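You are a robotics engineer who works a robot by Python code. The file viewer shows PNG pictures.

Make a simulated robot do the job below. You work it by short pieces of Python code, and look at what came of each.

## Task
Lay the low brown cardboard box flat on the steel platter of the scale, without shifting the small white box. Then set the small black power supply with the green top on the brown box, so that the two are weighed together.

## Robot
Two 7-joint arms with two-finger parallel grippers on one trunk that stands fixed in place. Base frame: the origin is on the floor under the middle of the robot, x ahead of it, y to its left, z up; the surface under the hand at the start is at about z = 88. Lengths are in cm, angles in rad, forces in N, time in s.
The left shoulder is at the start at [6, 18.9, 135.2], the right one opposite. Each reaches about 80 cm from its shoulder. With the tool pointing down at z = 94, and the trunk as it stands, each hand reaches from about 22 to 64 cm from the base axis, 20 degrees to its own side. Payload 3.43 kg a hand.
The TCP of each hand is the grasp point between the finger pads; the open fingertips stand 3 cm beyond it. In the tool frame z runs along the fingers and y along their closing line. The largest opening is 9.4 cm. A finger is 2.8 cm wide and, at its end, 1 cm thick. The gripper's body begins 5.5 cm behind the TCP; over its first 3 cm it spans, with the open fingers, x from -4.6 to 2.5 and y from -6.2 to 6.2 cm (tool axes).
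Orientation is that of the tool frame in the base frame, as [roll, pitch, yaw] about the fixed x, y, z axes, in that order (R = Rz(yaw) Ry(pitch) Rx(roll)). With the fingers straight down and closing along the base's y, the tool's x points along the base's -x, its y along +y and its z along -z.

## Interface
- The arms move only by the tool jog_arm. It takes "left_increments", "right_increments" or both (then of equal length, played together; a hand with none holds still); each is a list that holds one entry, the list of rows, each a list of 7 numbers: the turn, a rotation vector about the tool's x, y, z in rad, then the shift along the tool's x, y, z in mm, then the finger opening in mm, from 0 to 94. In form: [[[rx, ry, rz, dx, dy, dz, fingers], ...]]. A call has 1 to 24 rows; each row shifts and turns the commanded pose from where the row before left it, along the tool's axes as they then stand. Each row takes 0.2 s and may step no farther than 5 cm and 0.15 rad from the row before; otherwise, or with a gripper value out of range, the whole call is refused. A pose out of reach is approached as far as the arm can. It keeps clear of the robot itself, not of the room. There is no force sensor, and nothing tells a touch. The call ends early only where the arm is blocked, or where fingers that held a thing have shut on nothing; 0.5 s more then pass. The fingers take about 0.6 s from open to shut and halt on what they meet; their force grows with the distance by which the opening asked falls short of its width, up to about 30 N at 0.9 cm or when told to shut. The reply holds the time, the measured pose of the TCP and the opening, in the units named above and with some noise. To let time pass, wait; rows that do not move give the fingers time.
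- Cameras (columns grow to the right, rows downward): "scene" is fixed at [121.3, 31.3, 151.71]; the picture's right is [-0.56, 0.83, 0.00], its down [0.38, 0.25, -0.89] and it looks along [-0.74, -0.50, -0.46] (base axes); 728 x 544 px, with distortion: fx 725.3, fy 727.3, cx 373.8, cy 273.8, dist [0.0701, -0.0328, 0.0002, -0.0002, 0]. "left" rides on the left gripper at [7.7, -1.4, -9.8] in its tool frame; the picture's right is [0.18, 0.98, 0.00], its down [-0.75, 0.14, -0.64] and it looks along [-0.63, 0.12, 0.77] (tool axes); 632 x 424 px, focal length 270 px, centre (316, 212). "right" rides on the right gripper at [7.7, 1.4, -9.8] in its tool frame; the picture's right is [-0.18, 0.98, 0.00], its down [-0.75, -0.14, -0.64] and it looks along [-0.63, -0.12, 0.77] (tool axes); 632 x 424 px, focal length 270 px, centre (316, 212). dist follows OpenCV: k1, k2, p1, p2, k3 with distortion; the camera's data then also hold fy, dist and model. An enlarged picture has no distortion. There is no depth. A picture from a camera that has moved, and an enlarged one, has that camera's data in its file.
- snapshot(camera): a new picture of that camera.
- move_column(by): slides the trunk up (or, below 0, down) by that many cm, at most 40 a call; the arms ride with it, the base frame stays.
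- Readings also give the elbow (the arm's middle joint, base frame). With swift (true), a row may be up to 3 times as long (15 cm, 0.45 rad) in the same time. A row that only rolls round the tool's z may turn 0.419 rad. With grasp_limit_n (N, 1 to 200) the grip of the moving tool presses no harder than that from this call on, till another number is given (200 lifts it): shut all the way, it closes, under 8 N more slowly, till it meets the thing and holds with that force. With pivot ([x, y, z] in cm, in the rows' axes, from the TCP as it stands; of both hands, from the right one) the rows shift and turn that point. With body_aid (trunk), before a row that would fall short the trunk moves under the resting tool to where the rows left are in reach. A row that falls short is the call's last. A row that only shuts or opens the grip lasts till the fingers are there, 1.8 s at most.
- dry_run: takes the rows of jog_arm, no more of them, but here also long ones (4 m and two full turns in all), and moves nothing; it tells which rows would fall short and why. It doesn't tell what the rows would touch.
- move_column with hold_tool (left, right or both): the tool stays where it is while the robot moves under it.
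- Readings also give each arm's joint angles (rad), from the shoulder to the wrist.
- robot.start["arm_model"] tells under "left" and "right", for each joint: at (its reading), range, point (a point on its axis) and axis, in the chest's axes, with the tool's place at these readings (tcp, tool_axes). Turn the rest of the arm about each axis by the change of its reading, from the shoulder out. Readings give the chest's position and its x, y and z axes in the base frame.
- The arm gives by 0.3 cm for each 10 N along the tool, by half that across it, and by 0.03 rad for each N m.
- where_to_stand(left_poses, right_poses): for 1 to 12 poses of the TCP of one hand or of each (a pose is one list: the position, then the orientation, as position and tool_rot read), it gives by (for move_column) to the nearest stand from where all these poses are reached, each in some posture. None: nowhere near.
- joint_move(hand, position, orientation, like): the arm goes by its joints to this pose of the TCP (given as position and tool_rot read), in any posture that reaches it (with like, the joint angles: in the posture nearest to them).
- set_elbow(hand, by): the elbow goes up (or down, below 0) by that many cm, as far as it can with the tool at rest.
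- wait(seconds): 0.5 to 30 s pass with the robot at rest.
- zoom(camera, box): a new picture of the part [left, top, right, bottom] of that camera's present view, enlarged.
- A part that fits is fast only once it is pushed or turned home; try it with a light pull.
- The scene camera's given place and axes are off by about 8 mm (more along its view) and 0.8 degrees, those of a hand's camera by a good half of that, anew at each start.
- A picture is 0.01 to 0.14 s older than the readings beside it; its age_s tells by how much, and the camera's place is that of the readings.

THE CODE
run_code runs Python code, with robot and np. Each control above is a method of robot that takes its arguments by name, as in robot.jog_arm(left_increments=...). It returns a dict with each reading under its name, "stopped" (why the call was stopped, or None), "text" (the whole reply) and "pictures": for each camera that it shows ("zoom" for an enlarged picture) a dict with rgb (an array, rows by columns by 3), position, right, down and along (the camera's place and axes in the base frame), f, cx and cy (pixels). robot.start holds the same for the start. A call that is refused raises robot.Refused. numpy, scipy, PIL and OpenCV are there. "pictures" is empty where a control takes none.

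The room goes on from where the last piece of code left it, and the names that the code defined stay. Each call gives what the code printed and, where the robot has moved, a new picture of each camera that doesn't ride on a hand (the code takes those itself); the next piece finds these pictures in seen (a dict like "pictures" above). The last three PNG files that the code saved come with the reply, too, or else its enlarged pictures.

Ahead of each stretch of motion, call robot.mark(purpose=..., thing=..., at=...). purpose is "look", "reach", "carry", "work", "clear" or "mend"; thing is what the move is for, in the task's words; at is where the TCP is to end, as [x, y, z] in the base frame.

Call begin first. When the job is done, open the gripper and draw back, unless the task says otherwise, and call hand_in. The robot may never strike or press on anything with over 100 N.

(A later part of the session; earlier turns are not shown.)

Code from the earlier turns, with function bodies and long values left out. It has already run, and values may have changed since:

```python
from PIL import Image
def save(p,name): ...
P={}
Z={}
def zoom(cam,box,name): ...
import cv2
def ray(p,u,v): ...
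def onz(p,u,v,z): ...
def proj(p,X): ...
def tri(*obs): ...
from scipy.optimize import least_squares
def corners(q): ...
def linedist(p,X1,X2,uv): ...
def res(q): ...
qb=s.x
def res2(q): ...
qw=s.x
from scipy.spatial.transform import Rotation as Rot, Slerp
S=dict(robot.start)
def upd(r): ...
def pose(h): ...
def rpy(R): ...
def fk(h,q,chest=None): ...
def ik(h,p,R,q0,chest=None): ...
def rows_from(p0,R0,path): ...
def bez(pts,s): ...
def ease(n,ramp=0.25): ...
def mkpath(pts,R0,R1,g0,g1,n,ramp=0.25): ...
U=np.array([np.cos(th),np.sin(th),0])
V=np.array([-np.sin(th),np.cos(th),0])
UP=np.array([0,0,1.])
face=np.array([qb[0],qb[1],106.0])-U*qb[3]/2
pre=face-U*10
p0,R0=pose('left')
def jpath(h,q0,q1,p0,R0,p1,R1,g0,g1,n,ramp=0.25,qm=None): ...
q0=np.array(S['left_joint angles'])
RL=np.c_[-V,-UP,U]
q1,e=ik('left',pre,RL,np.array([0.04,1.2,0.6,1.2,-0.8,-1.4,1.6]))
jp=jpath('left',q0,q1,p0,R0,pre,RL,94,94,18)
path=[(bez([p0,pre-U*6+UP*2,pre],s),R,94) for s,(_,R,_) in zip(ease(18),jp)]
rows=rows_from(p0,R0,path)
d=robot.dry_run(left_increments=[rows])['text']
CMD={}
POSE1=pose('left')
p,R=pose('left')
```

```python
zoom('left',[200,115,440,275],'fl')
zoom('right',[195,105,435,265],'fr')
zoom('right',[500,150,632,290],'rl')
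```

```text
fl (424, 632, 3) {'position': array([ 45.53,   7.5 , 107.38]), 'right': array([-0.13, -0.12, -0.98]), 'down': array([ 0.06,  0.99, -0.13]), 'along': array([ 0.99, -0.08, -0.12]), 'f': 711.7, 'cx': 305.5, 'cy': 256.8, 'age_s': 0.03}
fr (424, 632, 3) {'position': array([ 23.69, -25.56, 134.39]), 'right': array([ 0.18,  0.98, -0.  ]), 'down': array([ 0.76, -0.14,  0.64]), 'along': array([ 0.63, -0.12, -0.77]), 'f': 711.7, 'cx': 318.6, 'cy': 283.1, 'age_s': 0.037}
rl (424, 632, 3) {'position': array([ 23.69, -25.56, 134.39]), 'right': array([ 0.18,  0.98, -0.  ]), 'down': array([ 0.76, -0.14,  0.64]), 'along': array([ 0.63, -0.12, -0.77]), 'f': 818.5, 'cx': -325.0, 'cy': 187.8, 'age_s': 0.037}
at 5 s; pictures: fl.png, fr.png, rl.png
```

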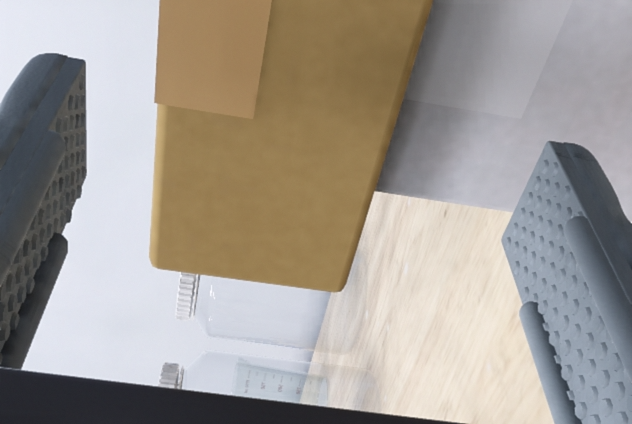

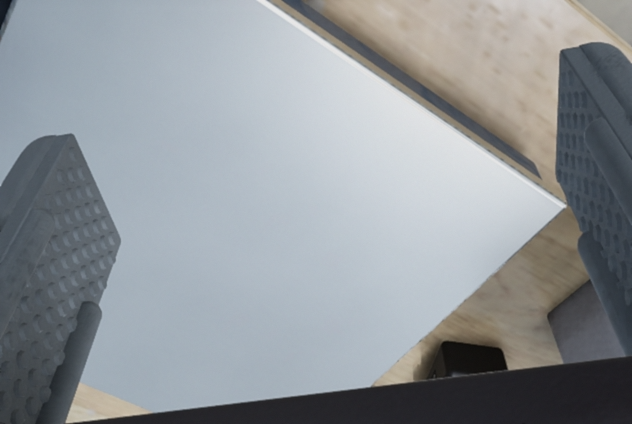

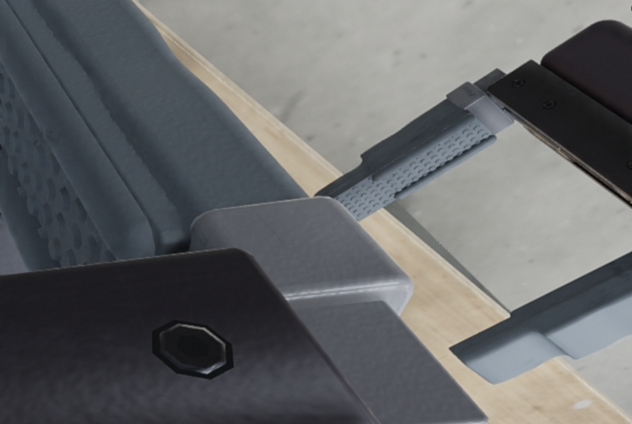

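```python
def corr(p,c):
    M=np.c_[p['right'],p['down'],p['along']]; M2=M@Rot.from_rotvec(c[3:]).as_matrix()
    q=dict(p); q['position']=np.array(p['position'])+M@c[:3]; q['right'],q['down'],q['along']=M2.T; return q
camof={}
for n in ['zbox','zps','zsc','zw','zpr','s1','s2']: camof[n]=0
for n in ['zl1','a1','a2','a3','fl']: camof[n]=1
for n in ['zr1','zr2','fr','rl','zdisp']: camof[n]=2
POSER=pose('right')
def sil(p,X1,X2,uv,r):
    o,d=ray(p,*uv); n=np.cross(d,X2-X1); n/=np.linalg.norm(n); return abs((X1-o)@n)-r
def unpack(x):
    return dict(c=x[:18].reshape(3,6),zt=x[18],b=x[19:26],w=x[26:31],pl=x[31:37],ft=x[37:40],rb=x[40],spot=x[41:43],spot2=x[43:45])
EXTRA=[]
def resall(x,show=False):
    d=unpack(x); K={n:corr(Z[n],d['c'][camof[n]]) for n in camof}; r=[]
    r+=list(d['c'][0]/[.5,.5,.8,.009,.009,.009])
    for i in (1,2): r+=list(d['c'][i]/[.3,.3,.4,.005,.005,.005])
    r+=[(d['zt']-88)/0.4,(d['ft'][0]-1.35)/.1,(d['ft'][1]-4.72)/.06,(d['ft'][2]-3)/.08,(d['rb']-.4)/.1]
    def pt(n,X,uv,sg):
        dist=np.linalg.norm(X-K[n]['position']); e=(proj(K[n],X)-uv)*((X-K[n]['position'])@K[n]['along'])/K[n]['f']
        if show: print(n,uv,e)
        r.extend(e/sg)
    def ed(n,X1,X2,uvs,rad,sg):
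        for uv in uvs:
            if rad: e=sil(K[n],X1,X2,uv,rad)
            else:
                o,dd=ray(K[n],*uv); nn=np.cross(dd,X2-X1); e=(X1-o)@nn/np.linalg.norm(nn)
            if show: print(n,uv,round(e,2))
            r.append(e/sg)
    F=lambda PO,i,j: PO[0]+PO[1]@(d['ft']*[i,j,1])
    for ij,uv in [((1,-1),(208,128)),((-1,-1),(246,181)),((1,1),(191,420)),((-1,1),(224,476))]: pt('s1',F(POSE1,*ij),uv,.12)
    for ij,uv in [((-1,-1),(182,440)),((1,-1),(243,416)),((-1,1),(507,497))]: pt('s2',F(POSER,*ij),uv,.12)
    for ij,uv in [((1,-1),(85,60)),((-1,-1),(87,175)),((1,1),(550,140)),((-1,1),(502,240))]: pt('fl',F(POSE1,*ij),uv,.05)
    for ij,uv in [((1,-1),(73,134)),((-1,-1),(121,240)),((1,1),(560,50)),((-1,1),(556,174))]: pt('fr',F(POSER,*ij),uv,.05)
    b=d['b'];rb=d['rb'];C=corners([b[0],b[1],b[2],b[3]-2*rb,b[4]-2*rb,b[5]+rb,b[6]-rb])
    ed('zbox',C(1,-1,1),C(-1,-1,1),[(180,66),(455,37)],rb,.07)
    ed('zbox',C(-1,-1,1),C(-1,1,1),[(468,43),(562,234)],rb,.07)
    ed('s1',C(-1,-1,1),C(-1,1,1),[(2,222),(92,424)],rb,.07)
    ed('zbox',C(-1,1,1),C(-1,1,0),[(565,250),(559,362)],rb,.07)
    ed('zbox',C(-1,1,0),C(1,1,0),[(550,371),(220,419)],rb,.07)
    ed('zw',C(-1,1,0),C(1,1,0),[(275,242),(720,177)],rb,.07)
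    ed('zbox',C(1,-1,0),C(1,-1,1),[(168,76),(174,125)],rb,.07)
    ed('zw',C(1,1,0),C(1,-1,0),[(248,228)],rb,.07)
    ed('zl1',C(-1,-1,0),C(-1,1,0),[(317,273),(418,357)],rb,.12)
    ed('a1',C(-1,-1,1),C(-1,1,1),[(83,65),(70,303)],rb,.06)
    ed('a2',C(-1,-1,1),C(-1,1,1),[(97,2)],rb,.06)
    ed('a1',C(-1,-1,0),C(-1,1,0),[(492,2),(386,348)],rb,.06)
    ed('a2',C(-1,-1,0),C(-1,1,0),[(427,2)],rb,.06)
    ed('a1',C(-1,1,1),C(-1,1,0),[(90,324),(360,361)],rb,.06)
    w=d['w'];C=corners([w[0],w[1],w[2],w[3]-2*rb,w[4]-2*rb,d['zt']+rb,b[5]-rb])
    ed('a3',C(-1,-1,0),C(-1,1,0),[(516,118),(328,384)],rb,.08)
    ed('a3',C(-1,1,1),C(-1,1,0),[(46,351),(310,390)],rb,.08)
    ed('a3',C(1,-1,1),C(1,-1,0),[(200,5),(380,45)],rb,.08)
    ed('a3',C(-1,-1,0),C(1,-1,0),[(395,50),(513,99)],rb,.08)
    ed('zl1',C(-1,-1,0),C(-1,1,0),[(345,187),(422,258)],rb,.12)
    ed('zl1',C(-1,1,1),C(-1,1,0),[(426,270),(413,345)],rb,.12)
    ed('zr1',C(-1,-1,0),C(1,-1,0),[(402,245),(360,280)],rb,.15)
    ed('zr1',C(1,-1,1),C(1,-1,0),[(356,290),(373,336)],rb,.15)
    ed('zbox',C(-1,1,1),C(-1,1,0),[(479,390),(476,540)],rb,.08)
    ed('zw',C(1,-1,0),C(1,1,0),[(353,240),(403,538)],rb,.15)
    pl=d['pl'];C=corners([*pl[:5],pl[5],pl[5]])
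    pt('zr2',C(-1,-1,1),(321,77),.15);pt('zsc',C(-1,-1,1),(564,98),.2)
    pt('zl1',C(-1,1,1),(206,106),.15);pt('zr1',C(-1,1,1),(375,161),.15)
    pt('zsc',C(1,1,1),(48,418),.2);pt('zsc',C(1,-1,1),(103,140),.2)
    ed('zl1',C(-1,1,1),C(1,1,1),[(2,267)],0,.15)
    ed('zr1',C(-1,1,1),C(1,1,1),[(156,364)],0,.15)
    ed('zr2',C(-1,-1,1),C(1,-1,1),[(180,420)],0,.15)
    X=np.r_[d['spot'],d['zt']];pt('zl1',X,(152,177),.15);pt('zps',X,(548,134),.15)
    for f in EXTRA: f(d,pt,ed,r,x)
    return np.array(r)
x0=np.r_[np.zeros(18),88,qb,qw,53,-39.5,-0.78,35,35,94.3,1.4,4.7,3,.4,66.5,-23.7,0,0]
s=least_squares(resall,x0,loss='soft_l1',x_scale='jac');XS=s.x;D=unpack(XS);resall(XS,True)
np.set_printoptions(precision=3)
for k,v in D.items(): print(k,v)
b=D['b'];w=D['w'];Ub=np.array([np.cos(b[2]),np.sin(b[2]),0]);Vb=np.cross(UP,Ub)
Cw=corners([*w,88,102]);cb=np.r_[b[:2],0]
for ij in [(-1,-1),(-1,1),(1,1),(1,-1)]: print(ij,(Cw(*ij,0)-cb)@Ub,(Cw(*ij,0)-cb)@Vb)
```

```text
s1 (208, 128) [0.09 0.08]
s1 (246, 181) [0.01 0.04]
s1 (191, 420) [0.06 0.  ]
s1 (224, 476) [0.06 0.04]
s2 (182, 440) [-0.02 -0.01]
s2 (243, 416) [-0.03 -0.02]
s2 (507, 497) [-0.02 -0.01]
fl (85, 60) [-0.  0.]
fl (87, 175) [-0.01  0.01]
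fl (550, 140) [-0.02 -0.02]
fl (502, 240) [ 0.01 -0.04]
fr (73, 134) [ 0. -0.]
fr (121, 240) [0.01 0.01]
fr (560, 50) [-0.01 -0.01]
fr (556, 174) [-0.  0.]
zbox (180, 66) -0.01
zbox (455, 37) 0.01
zbox (468, 43) -0.03
zbox (562, 234) -0.0
s1 (2, 222) 0.15
s1 (92, 424) -0.05
zbox (565, 250) 0.03
zbox (559, 362) 0.01
zbox (550, 371) -0.0
zbox (220, 419) 0.04
zw (275, 242) -0.01
zw (720, 177) -0.03
zbox (168, 76) 0.06
zbox (174, 125) -0.04
zw (248, 228) -0.01
zl1 (317, 273) 0.04
zl1 (418, 357) -0.08
a1 (83, 65) -0.0
a1 (70, 303) -0.01
a2 (97, 2) 0.0
a1 (492, 2) 0.01
a1 (386, 348) 0.01
a2 (427, 2) -0.02
a1 (90, 324) -0.02
a1 (360, 361) 0.0
a3 (516, 118) 0.01
a3 (328, 384) -0.02
a3 (46, 351) 0.01
a3 (310, 390) -0.04
a3 (200, 5) 0.02
a3 (380, 45) -0.04
a3 (395, 50) -0.04
a3 (513, 99) -0.07
zl1 (345, 187) 0.05
zl1 (422, 258) -0.05
zl1 (426, 270) -0.01
zl1 (413, 345) 0.01
zr1 (402, 245) 0.06
zr1 (360, 280) -0.01
zr1 (356, 290) -0.03
zr1 (373, 336) -0.06
zbox (479, 390) 0.04
zbox (476, 540) 0.04
zw (353, 240) 0.11
zw (403, 538) -0.02
zr2 (321, 77) [-0.08  0.08]
zsc (564, 98) [0.04 0.  ]
zl1 (206, 106) [-0.02  0.06]
zr1 (375, 161) [ 0.17 -0.04]
zsc (48, 418) [-0.06 -0.01]
zsc (103, 140) [0.06 0.07]
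zl1 (2, 267) 0.02
zr1 (156, 364) 0.08
zr2 (180, 420) -0.0
zl1 (152, 177) [-0.01  0.11]
zps (548, 134) [ 0.04 -0.11]
c [[-0.325  0.166 -0.033  0.007  0.013  0.01 ]
 [-0.327 -0.267 -0.477 -0.002  0.003 -0.003]
 [-0.057  0.392  0.439 -0.002 -0.001 -0.002]]
zt 88.09363345315191
b [ 70.742  -5.785  -0.787  15.753  18.815 102.879 110.474]
w [70.635 -5.85  -0.801  9.903 13.238]
pl [ 52.899 -39.014  -0.789  34.657  34.515  95.046]
ft [1.348 4.759 3.039]
rb 0.10462220454873215
spot [ 65.996 -23.825]
spot2 [ -5.534 323.208]
(-1, -1) -5.073124465127486 -6.669945839358132
(-1, 1) -4.887475990701394 6.567141768050468
(1, 1) 5.014721889969729 6.428264698975014
(1, -1) 4.829073415543642 -6.808822908433581
at 5 s; pictures: none, as the robot has not moved
```

```python
U=Ub.copy();V=Vb.copy();RL=np.c_[-V,-UP,U]
face=np.array([b[0],b[1],(b[5]+b[6])/2])-U*b[3]/2;print(face)
def go(h,path,start=None,**kw):
    p0,R0=pose(h) if start is None else start
    rows=rows_from(p0,R0,path)
    r=upd(robot.jog_arm(**{h+'_increments':[rows]},**kw))
    p,R=pose(h);CMD[h]=path[-1][:2]
    print('stopped',r['stopped'],'t',r['t'],p,'err',p-path[-1][0],Rot.from_matrix(R@path[-1][1].T).as_rotvec(),'open',S[h+'_opening'],S[h+'_joint angles'])
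    return r
p0,R0=pose('left');tg=face-U*2.8
r=go('left',mkpath([p0,tg-U*3,tg],R0,RL,94,94,6,0.4))
POSE2=pose('left')
P['l2']=robot.snapshot(camera='left')['pictures']['left'];save(P['l2'],'l2.png')
zoom('left',[200,110,470,290],'b1')
zoom('scene',[370,320,550,455],'s3')
```

```text
[ 65.183  -0.205 106.676]
stopped None t 6.6 [ 63.21   1.91 106.75] err [0.004 0.132 0.074] [-0.001 -0.002  0.005] open 9.43 [-0.059, 1.23, 0.93, 0.463, -0.792, -1.194, 1.929]
b1 (424, 632, 3) {'position': array([ 50.92,   3.27, 108.05]), 'right': array([-0.128, -0.131, -0.983]), 'down': array([ 0.075,  0.987, -0.141]), 'along': array([ 0.989, -0.092, -0.116]), 'f': 632.6, 'cx': 271.5, 'cy': 240.1, 'age_s': 0.023}
s3 (543, 728, 3) {'position': array([121.3 ,  31.3 , 151.71]), 'right': array([-0.557,  0.83 ,  0.   ]), 'down': array([ 0.38 ,  0.255, -0.889]), 'along': array([-0.739, -0.496, -0.457]), 'f': 2937.1, 'cx': 16.3, 'cy': -185.9, 'age_s': 0.107}
at 7 s; pictures: scene, l2.png, b1.png, s3.png
```

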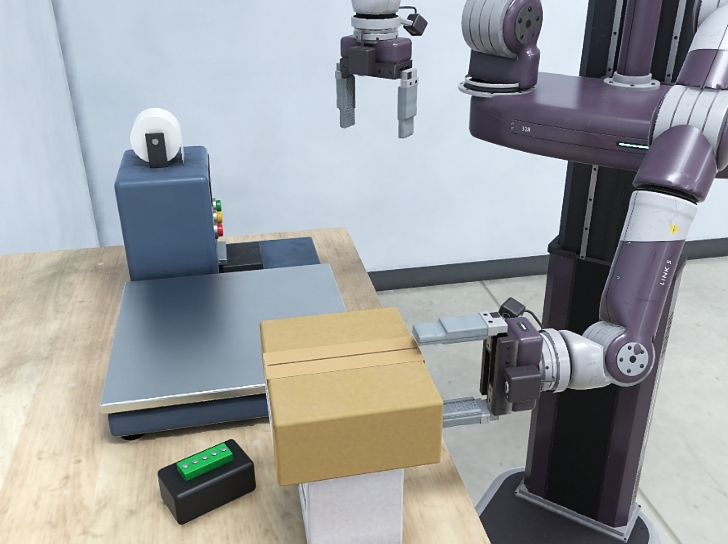

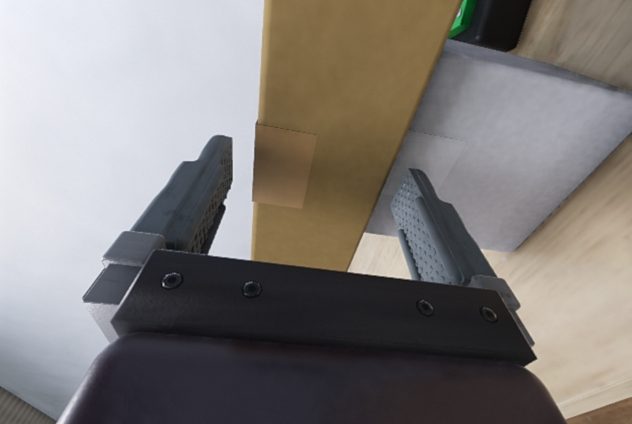

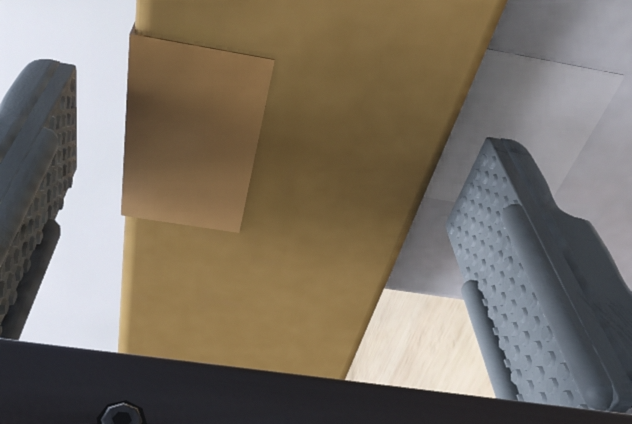

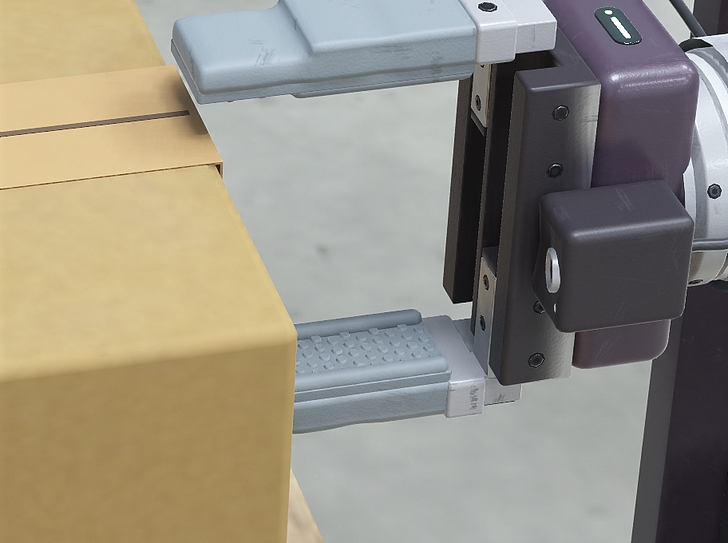

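```python
camof['b1']=1;camof['s3']=0
def K(n): return corr(Z[n],D['c'][camof[n]])
p,R=POSE2
def rel(X): return np.array([(X-p)@U,(X-p)@V,X[2]-p[2]])
for nm,obs in [('tape top -v',[('a2',81,232),('b1',131,33)]),('tape top +v',[('a2',73,387),('b1',121,214)]),('tape low -v',[('a2',190,253),('b1',274,60)]),('tape low +v',[('a2',167,402),('b1',240,233)]),
  ('tape top +v w scene',[('a2',73,387),('b1',121,214),('s3',222,161)]),('white tape',[('a2',478,274),('b1',624,74)])]:
    X,e=tri(*[(K(n),u,v) for n,u,v in obs]);print(nm,rel(X),np.array(e))
def onplane(pic,u,v,X0,n):
    o,d=ray(pic,u,v);return o+d*((X0-o)@n)/(d@n)
for uv in [(136,2),(119,350),(506,2),(346,378)]: print(rel(onplane(K('b1'),*uv,face,U)))
L2=corr(P['l2'],D['c'][1])
print('white foot',rel(onz(L2,514,251,D['zt'])),rel(onz(L2,631,131,D['zt'])))
print(proj(K('s3'),p+R@(D['ft']*[-1,-1,1])),proj(K('s3'),p+R@(D['ft']*[1,-1,1])))
```

```text
tape top -v [ 3.626 -2.204  3.709] [0.025 0.025]
tape top +v [3.139 2.502 3.659] [0.037 0.037]
tape low -v [ 3.575 -2.205  0.553] [0.001 0.001]
tape low +v [2.937 2.383 0.571] [0.004 0.004]
tape top +v w scene [2.72  2.199 3.614] [0.072 0.04  0.034]
white tape [ 6.093 -2.439 -9.006] [0.024 0.024]
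[ 2.891 -3.196  3.554]
[2.891 7.709 3.53 ]
[ 2.891 -4.584 -3.708]
[ 2.891  7.726 -3.735]
white foot [  6.063   6.207 -18.656] [  6.172  -4.946 -18.656]
[202.935 107.428] [175.29   52.986]
at 7 s; pictures: none, as the robot has not moved
```

```python
p0,R0=pose('left');G=p0+U*2.4-UP*0.06-V*0.05
path=mkpath([p0,G],R0,R0,94,86,4,0.4)+[(G,R0,80),(G,R0,75),(G,R0,55),(G,R0,55)]
r=go('left',path)
POSE3=pose('left')
P['l3']=robot.snapshot(camera='left')['pictures']['left'];save(P['l3'],'l3.png')
zoom('scene',[230,290,530,544],'s4')
```

```text
stopped None t 9.5 [ 64.77   0.39 106.55] err [-0.098  0.216 -0.14 ] [ 0.001  0.006 -0.003] open 7.73 [-0.094, 1.304, 0.841, 0.424, -0.778, -1.14, 1.962]
s4 (543, 728, 3) {'position': array([121.3 ,  31.3 , 151.71]), 'right': array([-0.557,  0.83 ,  0.   ]), 'down': array([ 0.38 ,  0.255, -0.889]), 'along': array([-0.739, -0.496, -0.457]), 'f': 1568.7, 'cx': 350.6, 'cy': -34.8, 'age_s': 0.112}
at 10 s; pictures: scene, l3.png, s4.png
```

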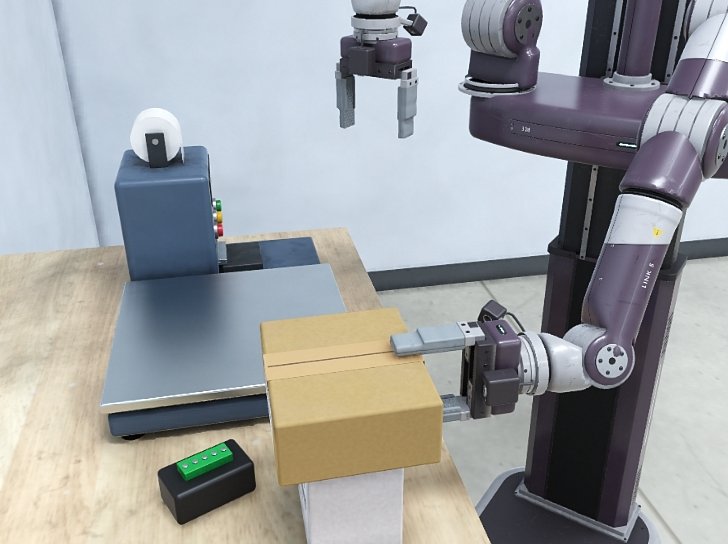

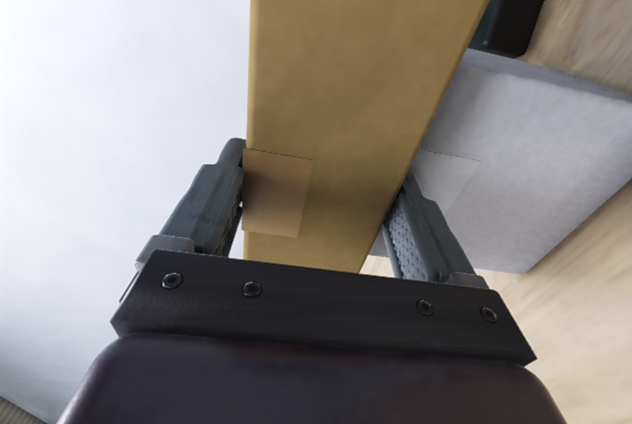

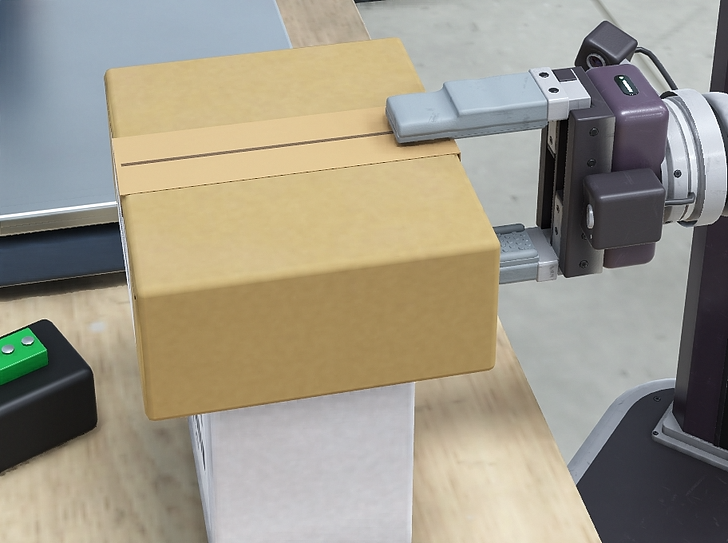

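```python
pl=D['pl'];Up=np.array([np.cos(pl[2]),np.sin(pl[2]),0]);Vp=np.cross(UP,Up);PC=np.array([pl[0],pl[1],pl[5]])
PLACE=PC-Up*(pl[3]/2+3.04+0.6)+Vp*1.5+UP*3.8;print(PLACE)
robot.mark(purpose='carry',thing='low brown cardboard box',at=list(map(float,PLACE)))
p0,R0=pose('left')
r=go('left',mkpath([p0,p0+UP*3],R0,R0,55,55,5,0.4))
POSE4=pose('left')
P['l4']=robot.snapshot(camera='left')['pictures']['left'];save(P['l4'],'l4.png')
zoom('scene',[230,270,530,524],'s5')
```

```text
[ 39.198 -23.07   98.846]
stopped None t 10.8 [ 64.79   0.09 109.62] err [ 0.02 -0.3   0.07] [ 0.001  0.001 -0.   ] open 7.73 [-0.094, 1.164, 0.937, 0.454, -0.784, -1.127, 1.974]
s5 (543, 728, 3) {'position': array([121.3 ,  31.3 , 151.71]), 'right': array([-0.557,  0.83 ,  0.   ]), 'down': array([ 0.38 ,  0.255, -0.889]), 'along': array([-0.739, -0.496, -0.457]), 'f': 1566.2, 'cx': 350.6, 'cy': 8.1, 'age_s': 0.073}
at 11 s; pictures: scene, l4.png, s5.png
```

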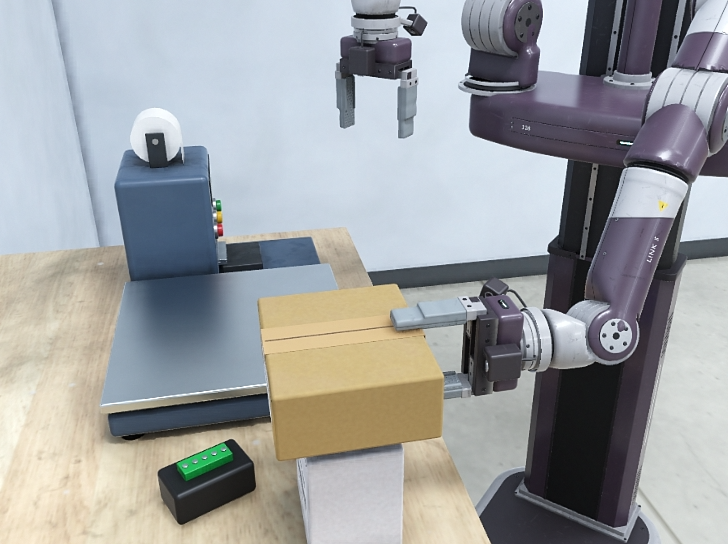

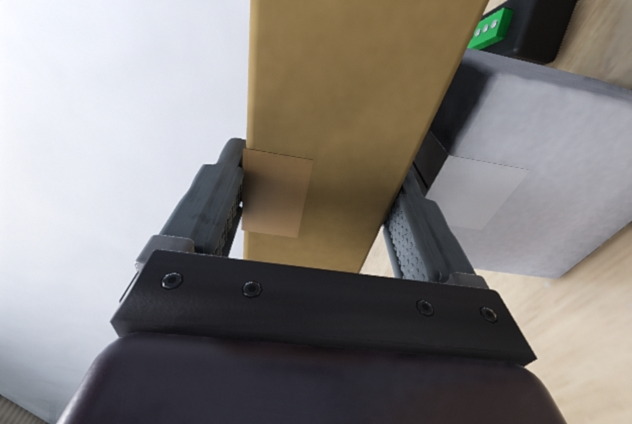

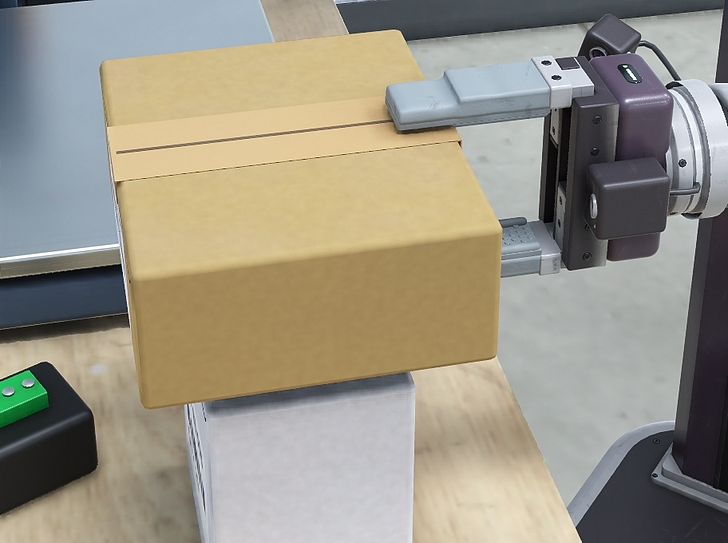

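```python
RP=np.c_[-Vp,-UP,Up]
p0,R0=pose('left');print(Rot.from_matrix(R0@RP.T).as_rotvec(),Rot.from_matrix(POSE3[1]@RP.T).as_rotvec())
path=mkpath([p0,p0-V*18+UP*0.5,PLACE+UP*9+V*2,PLACE+UP*1.8],R0,RP,55,55,18,0.35)
d=robot.dry_run(left_increments=[rows_from(p0,R0,path+[(PLACE,RP,55),(PLACE-Up*4,RP,55),(PLACE+Up*7,RP,55)])])['text'];print(d)
if 'every row' in d:
    r=go('left',path)
    POSE5=pose('left')
    P['l5']=robot.snapshot(camera='left')['pictures']['left'];save(P['l5'],'l5.png')
    P['r5']=robot.snapshot(camera='right')['pictures']['right'];save(P['r5'],'r5.png')
    zoom('scene',[220,190,460,370],'s6')
```

```text
[0.002 0.005 0.004] [0.001 0.004 0.004]
every row is in reach
stopped None t 15.7 [ 39.23 -23.04 100.64] err [ 0.032  0.03  -0.006] [-0.001 -0.001 -0.006] open 7.72 [-0.965, 1.377, 0.675, 1.031, 0.173, -1.517, 1.56]
s6 (543, 728, 3) {'position': array([121.3 ,  31.3 , 151.71]), 'right': array([-0.557,  0.83 ,  0.   ]), 'down': array([ 0.38 ,  0.255, -0.889]), 'along': array([-0.739, -0.496, -0.457]), 'f': 2196.2, 'cx': 465.6, 'cy': 252.7, 'age_s': 0.097}
at 16 s; pictures: scene, l5.png, r5.png, s6.png
```

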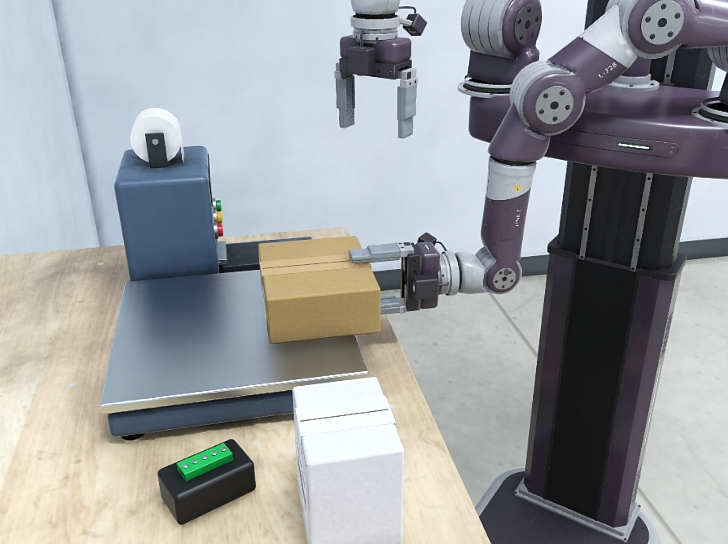

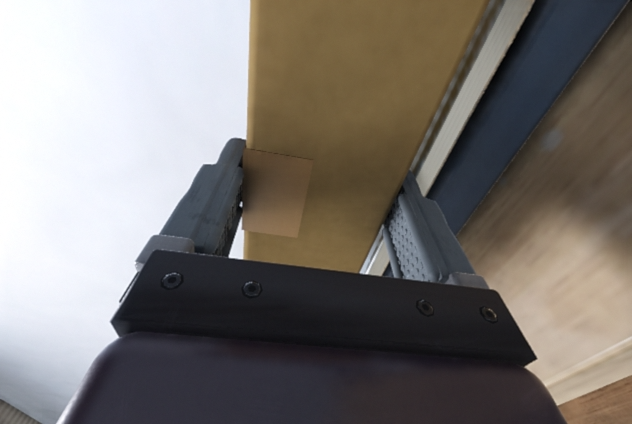

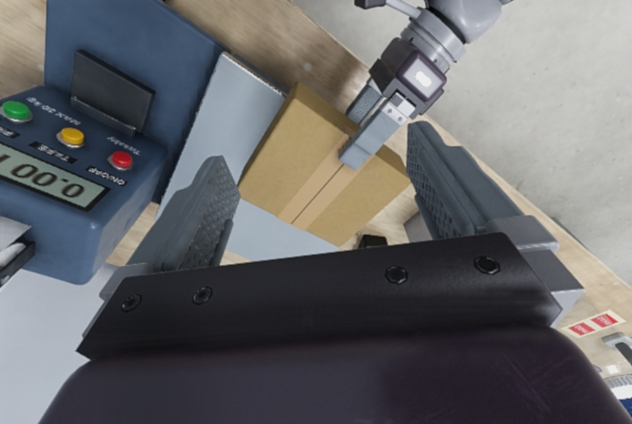

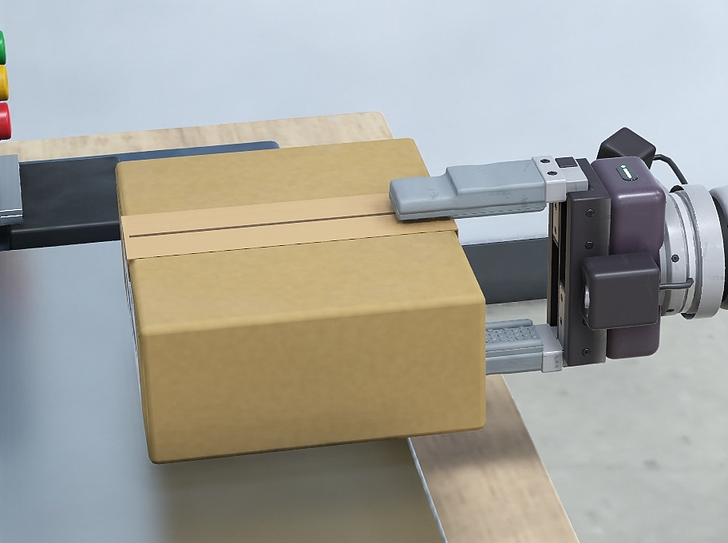

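```python
zoom('left',[380,0,632,170],'c1');camof['c1']=1;camof['s6']=0
zoom('right',[200,30,440,190],'c2');camof['c2']=2
def overlay(n,segs,name):
    im=np.ascontiguousarray(Z[n]['rgb']).copy()
    for X1,X2,col in segs:
        for s in np.linspace(0,1,40):
            X=X1*(1-s)+X2*s
            if (X-K(n)['position'])@K(n)['along']>1:
                uv=proj(K(n),X); cv2.circle(im,tuple(int(round(a)) for a in uv),1,col,-1)
    Image.fromarray(im).save(name)
Cp=corners([*pl[:5],pl[5],pl[5]])
p,R=POSE5
segs=[(Cp(-1,-1,1),Cp(-1,1,1),(255,0,0))]+[(p+R@np.array([-1.35,y,3.04]),p+R@np.array([1.35,y,3.04]),(0,255,0)) for y in (-3.88,3.88)]
for n in ['c1','c2','s6']: overlay(n,segs,'o_'+n+'.png')
```

```text
c1 (424, 632, 3) {'position': array([ 27.01, -21.4 , 102.  ]), 'right': array([-0.131, -0.128, -0.983]), 'down': array([ 0.087,  0.986, -0.14 ]), 'along': array([ 0.988, -0.104, -0.118]), 'f': 674.0, 'cx': -156.1, 'cy': 528.8, 'age_s': 0.046}
c2 (424, 632, 3) {'position': array([ 23.58, -25.71, 134.24]), 'right': array([0.184, 0.983, 0.   ]), 'down': array([ 0.756, -0.142,  0.639]), 'along': array([ 0.628, -0.118, -0.769]), 'f': 711.7, 'cx': 305.5, 'cy': 480.6, 'age_s': 0.053}
at 16 s; pictures: o_c1.png, o_c2.png, o_s6.png
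```

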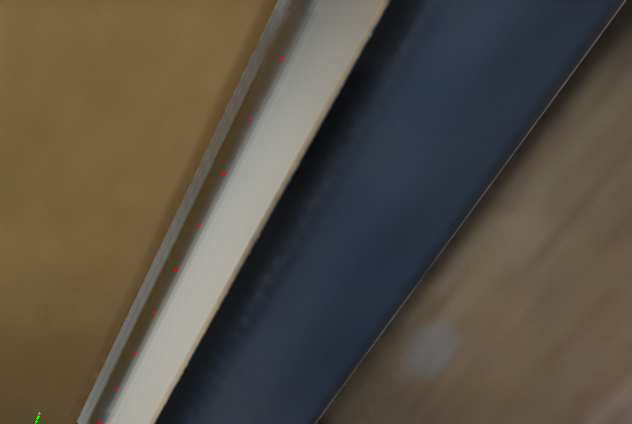

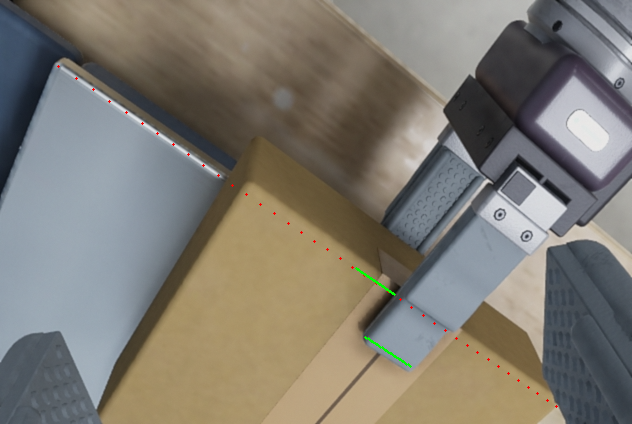

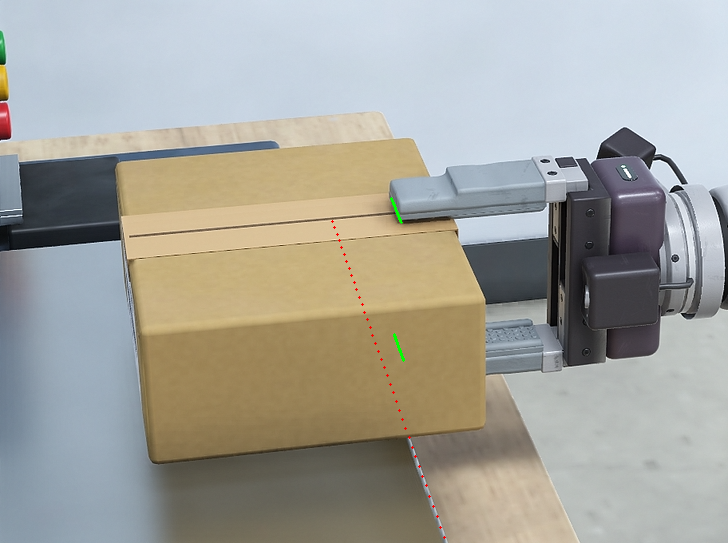

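```python
p0,R0=pose('left');PL2=PLACE-Up*0.15
r=go('left',mkpath([p0,PL2],RP,RP,55,55,5,0.5),start=(p0,RP))
P['l6']=robot.snapshot(camera='left')['pictures']['left'];save(P['l6'],'l6.png')
zoom('right',[0,120,150,220],'disp')
zoom('scene',[220,190,460,370],'s7')
```

```text
stopped None t 18.1 [ 39.23 -22.98  98.89] err [ 0.138 -0.016  0.044] [-0.005 -0.003 -0.005] open 7.72 [-0.965, 1.529, 0.476, 1.11, 0.171, -1.553, 1.566]
disp (424, 632, 3) {'position': array([ 23.56, -25.71, 134.23]), 'right': array([0.184, 0.983, 0.   ]), 'down': array([ 0.756, -0.142,  0.639]), 'along': array([ 0.628, -0.118, -0.769]), 'f': 1138.7, 'cx': 1331.4, 'cy': 389.0, 'age_s': 0.036}
s7 (543, 728, 3) {'position': array([121.3 ,  31.3 , 151.71]), 'right': array([-0.557,  0.83 ,  0.   ]), 'down': array([ 0.38 ,  0.255, -0.889]), 'along': array([-0.739, -0.496, -0.457]), 'f': 2196.2, 'cx': 465.6, 'cy': 252.7, 'age_s': 0.114}
at 18 s; pictures: scene, l6.png, disp.png, s7.png
```

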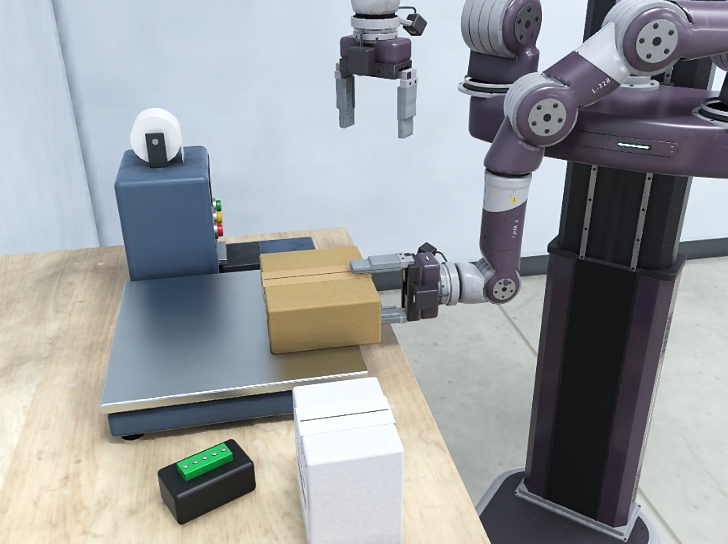

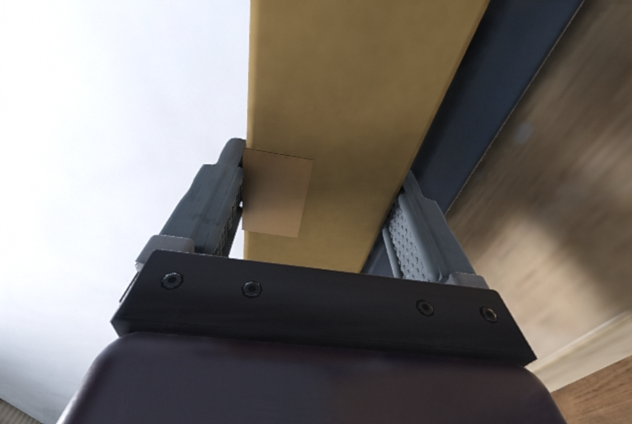

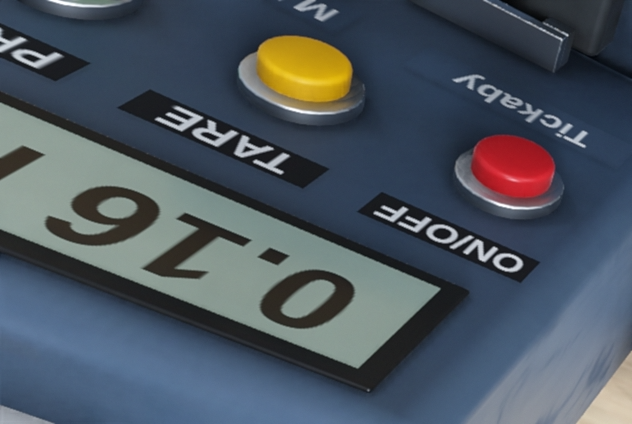

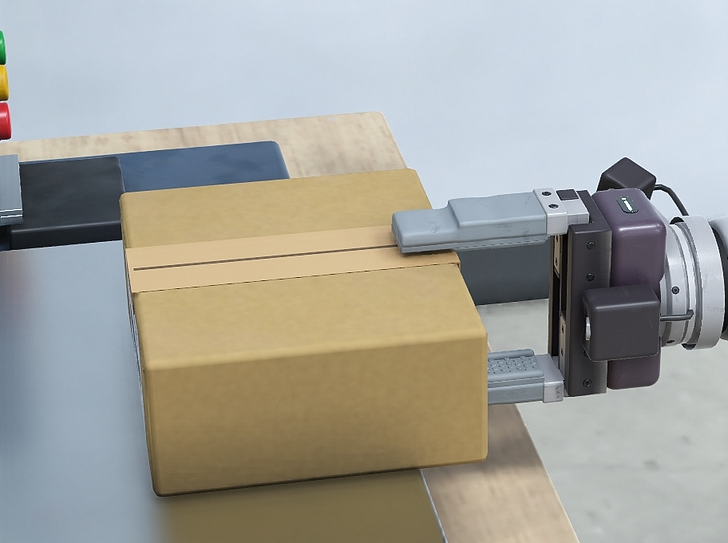

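```python
p0,R0=pose('left');back=p0-Up*3.7
robot.mark(purpose='clear',thing='low brown cardboard box',at=list(map(float,back)))
r=go('left',[(p0,R0,94)]+mkpath([p0,back],R0,R0,94,94,4,0.5))
P['l7']=robot.snapshot(camera='left')['pictures']['left'];save(P['l7'],'l7.png')
zoom('right',[0,120,150,220],'disp')
zoom('scene',[220,190,460,370],'s7')
```

```text
stopped None t 20.4 [ 36.61 -20.44  98.81] err [-0.014 -0.087 -0.08 ] [ 0.003 -0.003  0.008] open 9.39 [-0.995, 1.566, 0.377, 1.326, 0.211, -1.702, 1.597]
disp (424, 632, 3) {'position': array([ 23.55, -25.7 , 134.24]), 'right': array([0.184, 0.983, 0.   ]), 'down': array([ 0.756, -0.142,  0.639]), 'along': array([ 0.628, -0.118, -0.769]), 'f': 1138.7, 'cx': 1331.4, 'cy': 389.0, 'age_s': 0.044}
s7 (543, 728, 3) {'position': array([121.3 ,  31.3 , 151.71]), 'right': array([-0.557,  0.83 ,  0.   ]), 'down': array([ 0.38 ,  0.255, -0.889]), 'along': array([-0.739, -0.496, -0.457]), 'f': 2196.2, 'cx': 465.6, 'cy': 252.7, 'age_s': 0.054}
at 20 s; pictures: scene, l7.png, disp.png, s7.png
```

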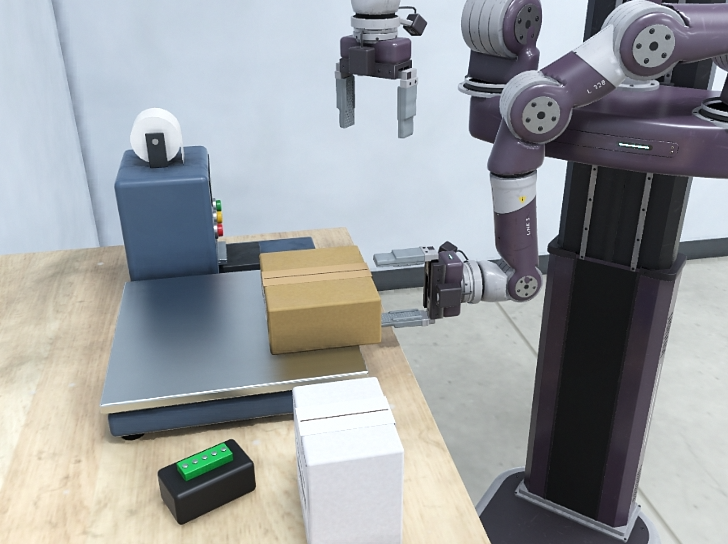

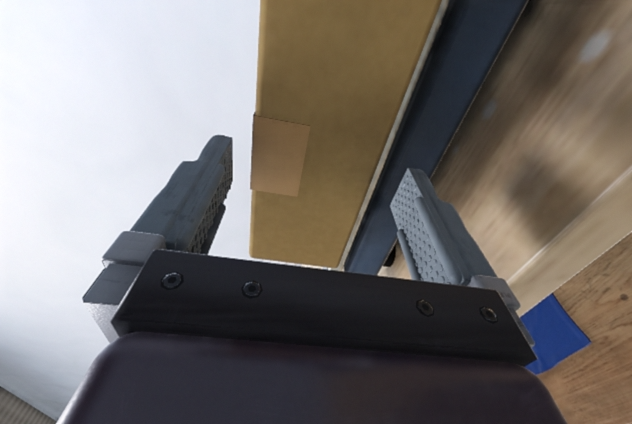

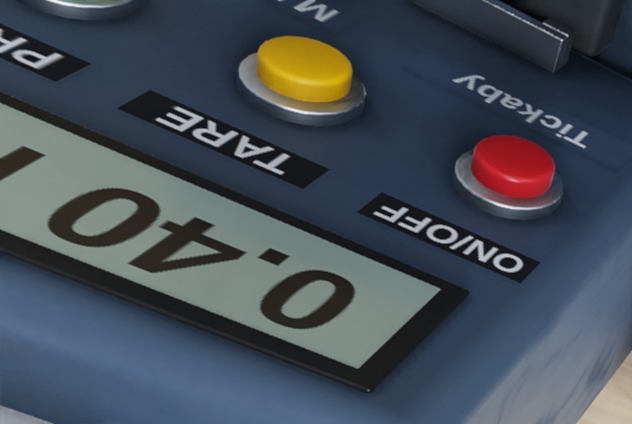

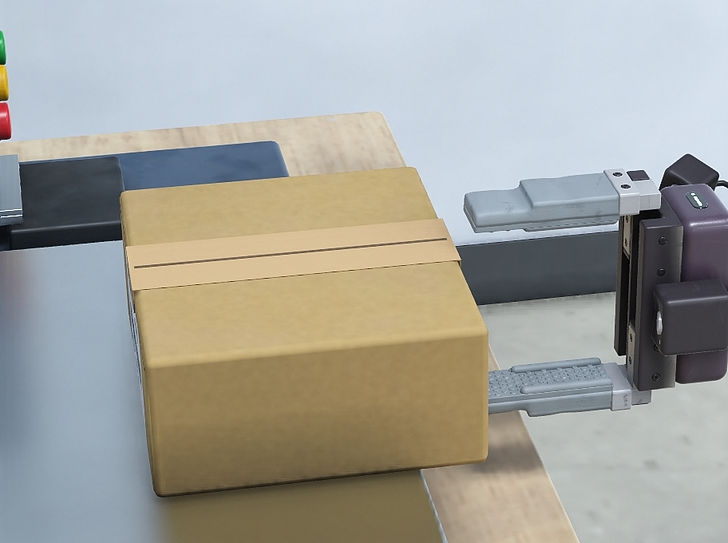

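```python
p0,R0=pose('left');pe=p0+Up*9.4;pe[2]=98.9
robot.mark(purpose='work',thing='low brown cardboard box',at=list(map(float,pe)))
r=go('left',[(p0,R0,15)]+mkpath([p0,pe],R0,RP,15,15,11,0.4))
P['r8']=robot.snapshot(camera='right')['pictures']['right'];save(P['r8'],'r8.png')
zoom('scene',[180,190,420,370],'s8');camof['s8']=0
zoom('scene',[140,360,420,544],'s9');camof['s9']=0
```

```text
stopped None t 23.6 [ 43.2  -27.15  98.83] err [-0.03  -0.036 -0.07 ] [-0.001 -0.003 -0.003] open 1.54 [-0.941, 1.691, 0.197, 1.049, 0.15, -1.374, 1.539]
s8 (543, 728, 3) {'position': array([121.3 ,  31.3 , 151.71]), 'right': array([-0.557,  0.83 ,  0.   ]), 'down': array([ 0.38 ,  0.255, -0.889]), 'along': array([-0.739, -0.496, -0.457]), 'f': 2196.2, 'cx': 585.9, 'cy': 252.7, 'age_s': 0.058}
s9 (543, 728, 3) {'position': array([121.3 ,  31.3 , 151.71]), 'right': array([-0.557,  0.83 ,  0.   ]), 'down': array([ 0.38 ,  0.255, -0.889]), 'along': array([-0.739, -0.496, -0.457]), 'f': 1898.6, 'cx': 607.2, 'cy': -176.0, 'age_s': 0.058}
at 24 s; pictures: scene, r8.png, s8.png, s9.png
```

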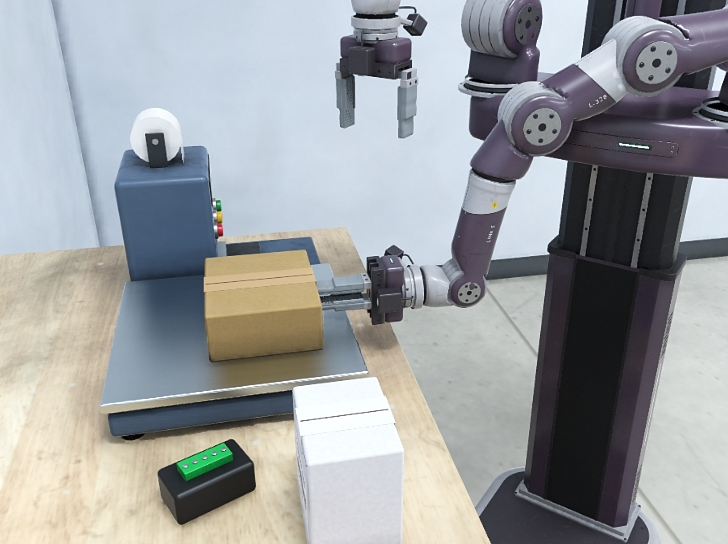

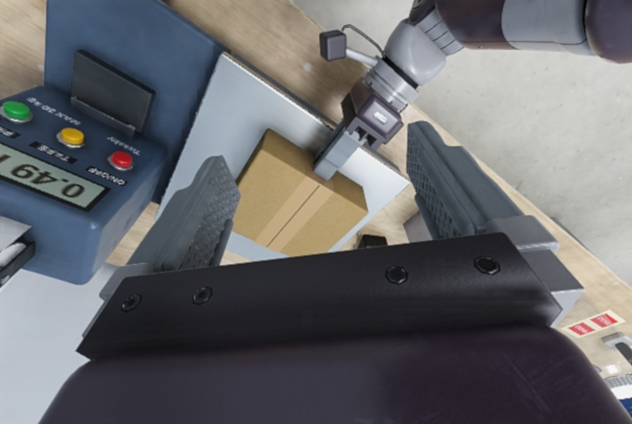

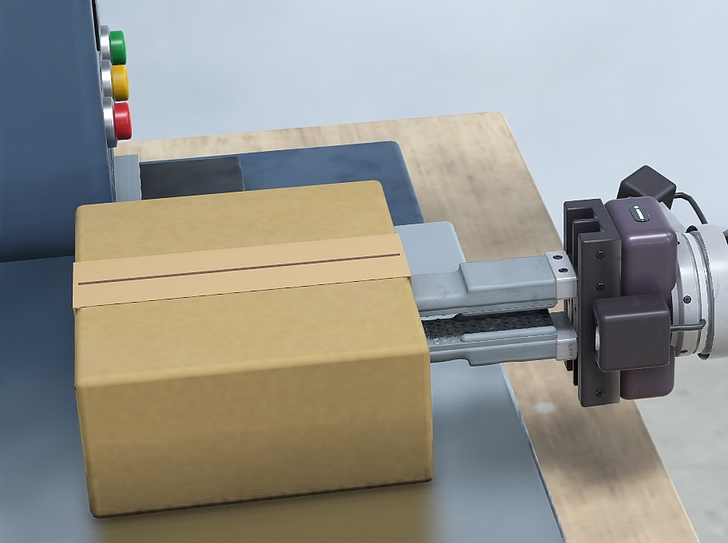

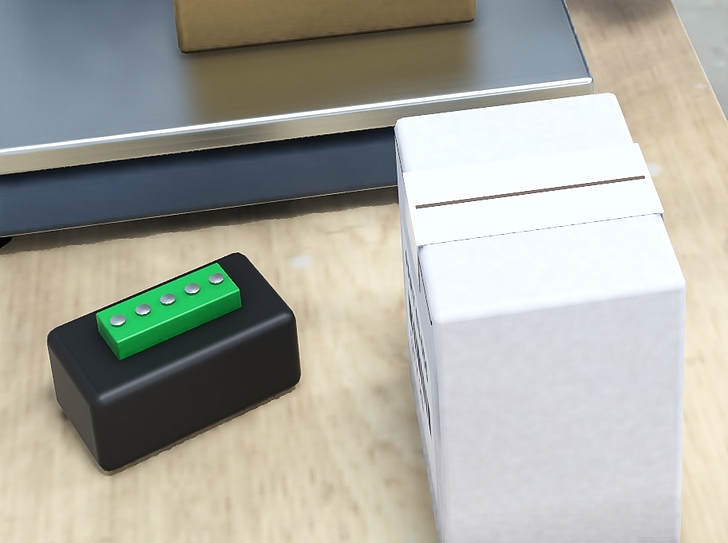

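```python
zt=D['zt']
def resps(x):
    rb=x[6];C=corners([x[0],x[1],x[2],x[3]-2*rb,x[4]-2*rb,zt+rb,zt+x[5]-rb]);k=K('zps');r=[]
    for a,b_,uvs in [((1,-1,1),(-1,-1,1),[(165,237),(440,121)]),((-1,-1,1),(-1,1,1),[(462,126),(537,213)]),((-1,1,1),(-1,1,0),[(542,228),(549,312)]),((-1,1,0),(1,1,0),[(540,328),(255,461)]),((1,1,0),(1,-1,0),[(235,455),(168,355)]),((1,-1,0),(1,-1,1),[(152,262),(165,345)])]:
        r+=[sil(k,C(*a),C(*b_),uv,rb) for uv in uvs]
    return r+[(rb-0.5)*0.3]
s=least_squares(resps,[77,-22,-0.35,9.5,5.2,4.5,0.5]);ps=s.x;print(ps,np.degrees(ps[2]),s.fun)
for dz in (0.8,1.0):
    g=np.array([onz(K('zps'),*uv,zt+ps[5]+dz) for uv in [(228,214),(418,136),(454,178),(261,258)]]);print(g.mean(0),np.degrees(np.arctan2(*(g[0]-g[1])[1::-1])),np.linalg.norm(g[0]-g[1]),np.linalg.norm(g[2]-g[1]))
print([onz(K('zps'),*uv,zt+ps[5]) for uv in [(455,204),(265,288)]],g[2:])
bt=np.array([onz(K('s8'),*uv,pl[5]+7.6) for uv in [(75,205),(381,179),(431,349),(76,381)]]);print(bt,bt.mean(0));BOXC=bt.mean(0)
wt=np.array([onz(K('s9'),*uv,102.88) for uv in [(394,118),(614,92),(686,286),(436,322)]]);print(wt,[Cw(*ij,0)[:2] for ij in [(1,-1),(-1,-1),(-1,1),(1,1)]])
print(S['right_joint angles'],S['right_position'],S['chest position'])
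```

```text
[ 76.261 -22.213  -0.367   9.9     5.928   4.372   0.5  ] -21.025523978278528 [ 0.006  0.    -0.014  0.003  0.025 -0.014  0.015 -0.021 -0.015  0.03
 -0.03   0.015 -0.   ]
[ 75.977 -22.506  93.265] -21.998590859815234 5.928322518737176 2.340484157258642
[ 76.134 -22.322  93.465] -21.998590859815256 5.907989509956537 2.3324567456645346
[array([ 73.817, -20.182,  92.465]), array([ 79.345, -22.29 ,  92.465])] [[ 73.806 -20.111  93.465]
 [ 79.261 -22.368  93.465]]
[[ 49.985 -47.017 102.646]
 [ 38.913 -35.63  102.646]
 [ 52.289 -22.417 102.646]
 [ 63.124 -33.955 102.646]] [ 51.078 -34.755 102.646]
[[ 69.579 -13.876 102.88 ]
 [ 62.747  -6.873 102.88 ]
 [ 72.112   2.445 102.88 ]
 [ 78.914  -4.395 102.88 ]] [array([ 69.326, -14.012]), array([62.436, -6.899]), array([71.945,  2.312]), array([78.835, -4.801])]
[0.311, 0.094, 0.126, 2.321, 0.0, 0.6, -0.309] [31.28, -27.03, 124.45] [0.03, -0.12, 134.8]
at 24 s; pictures: none, as the robot has not moved
```

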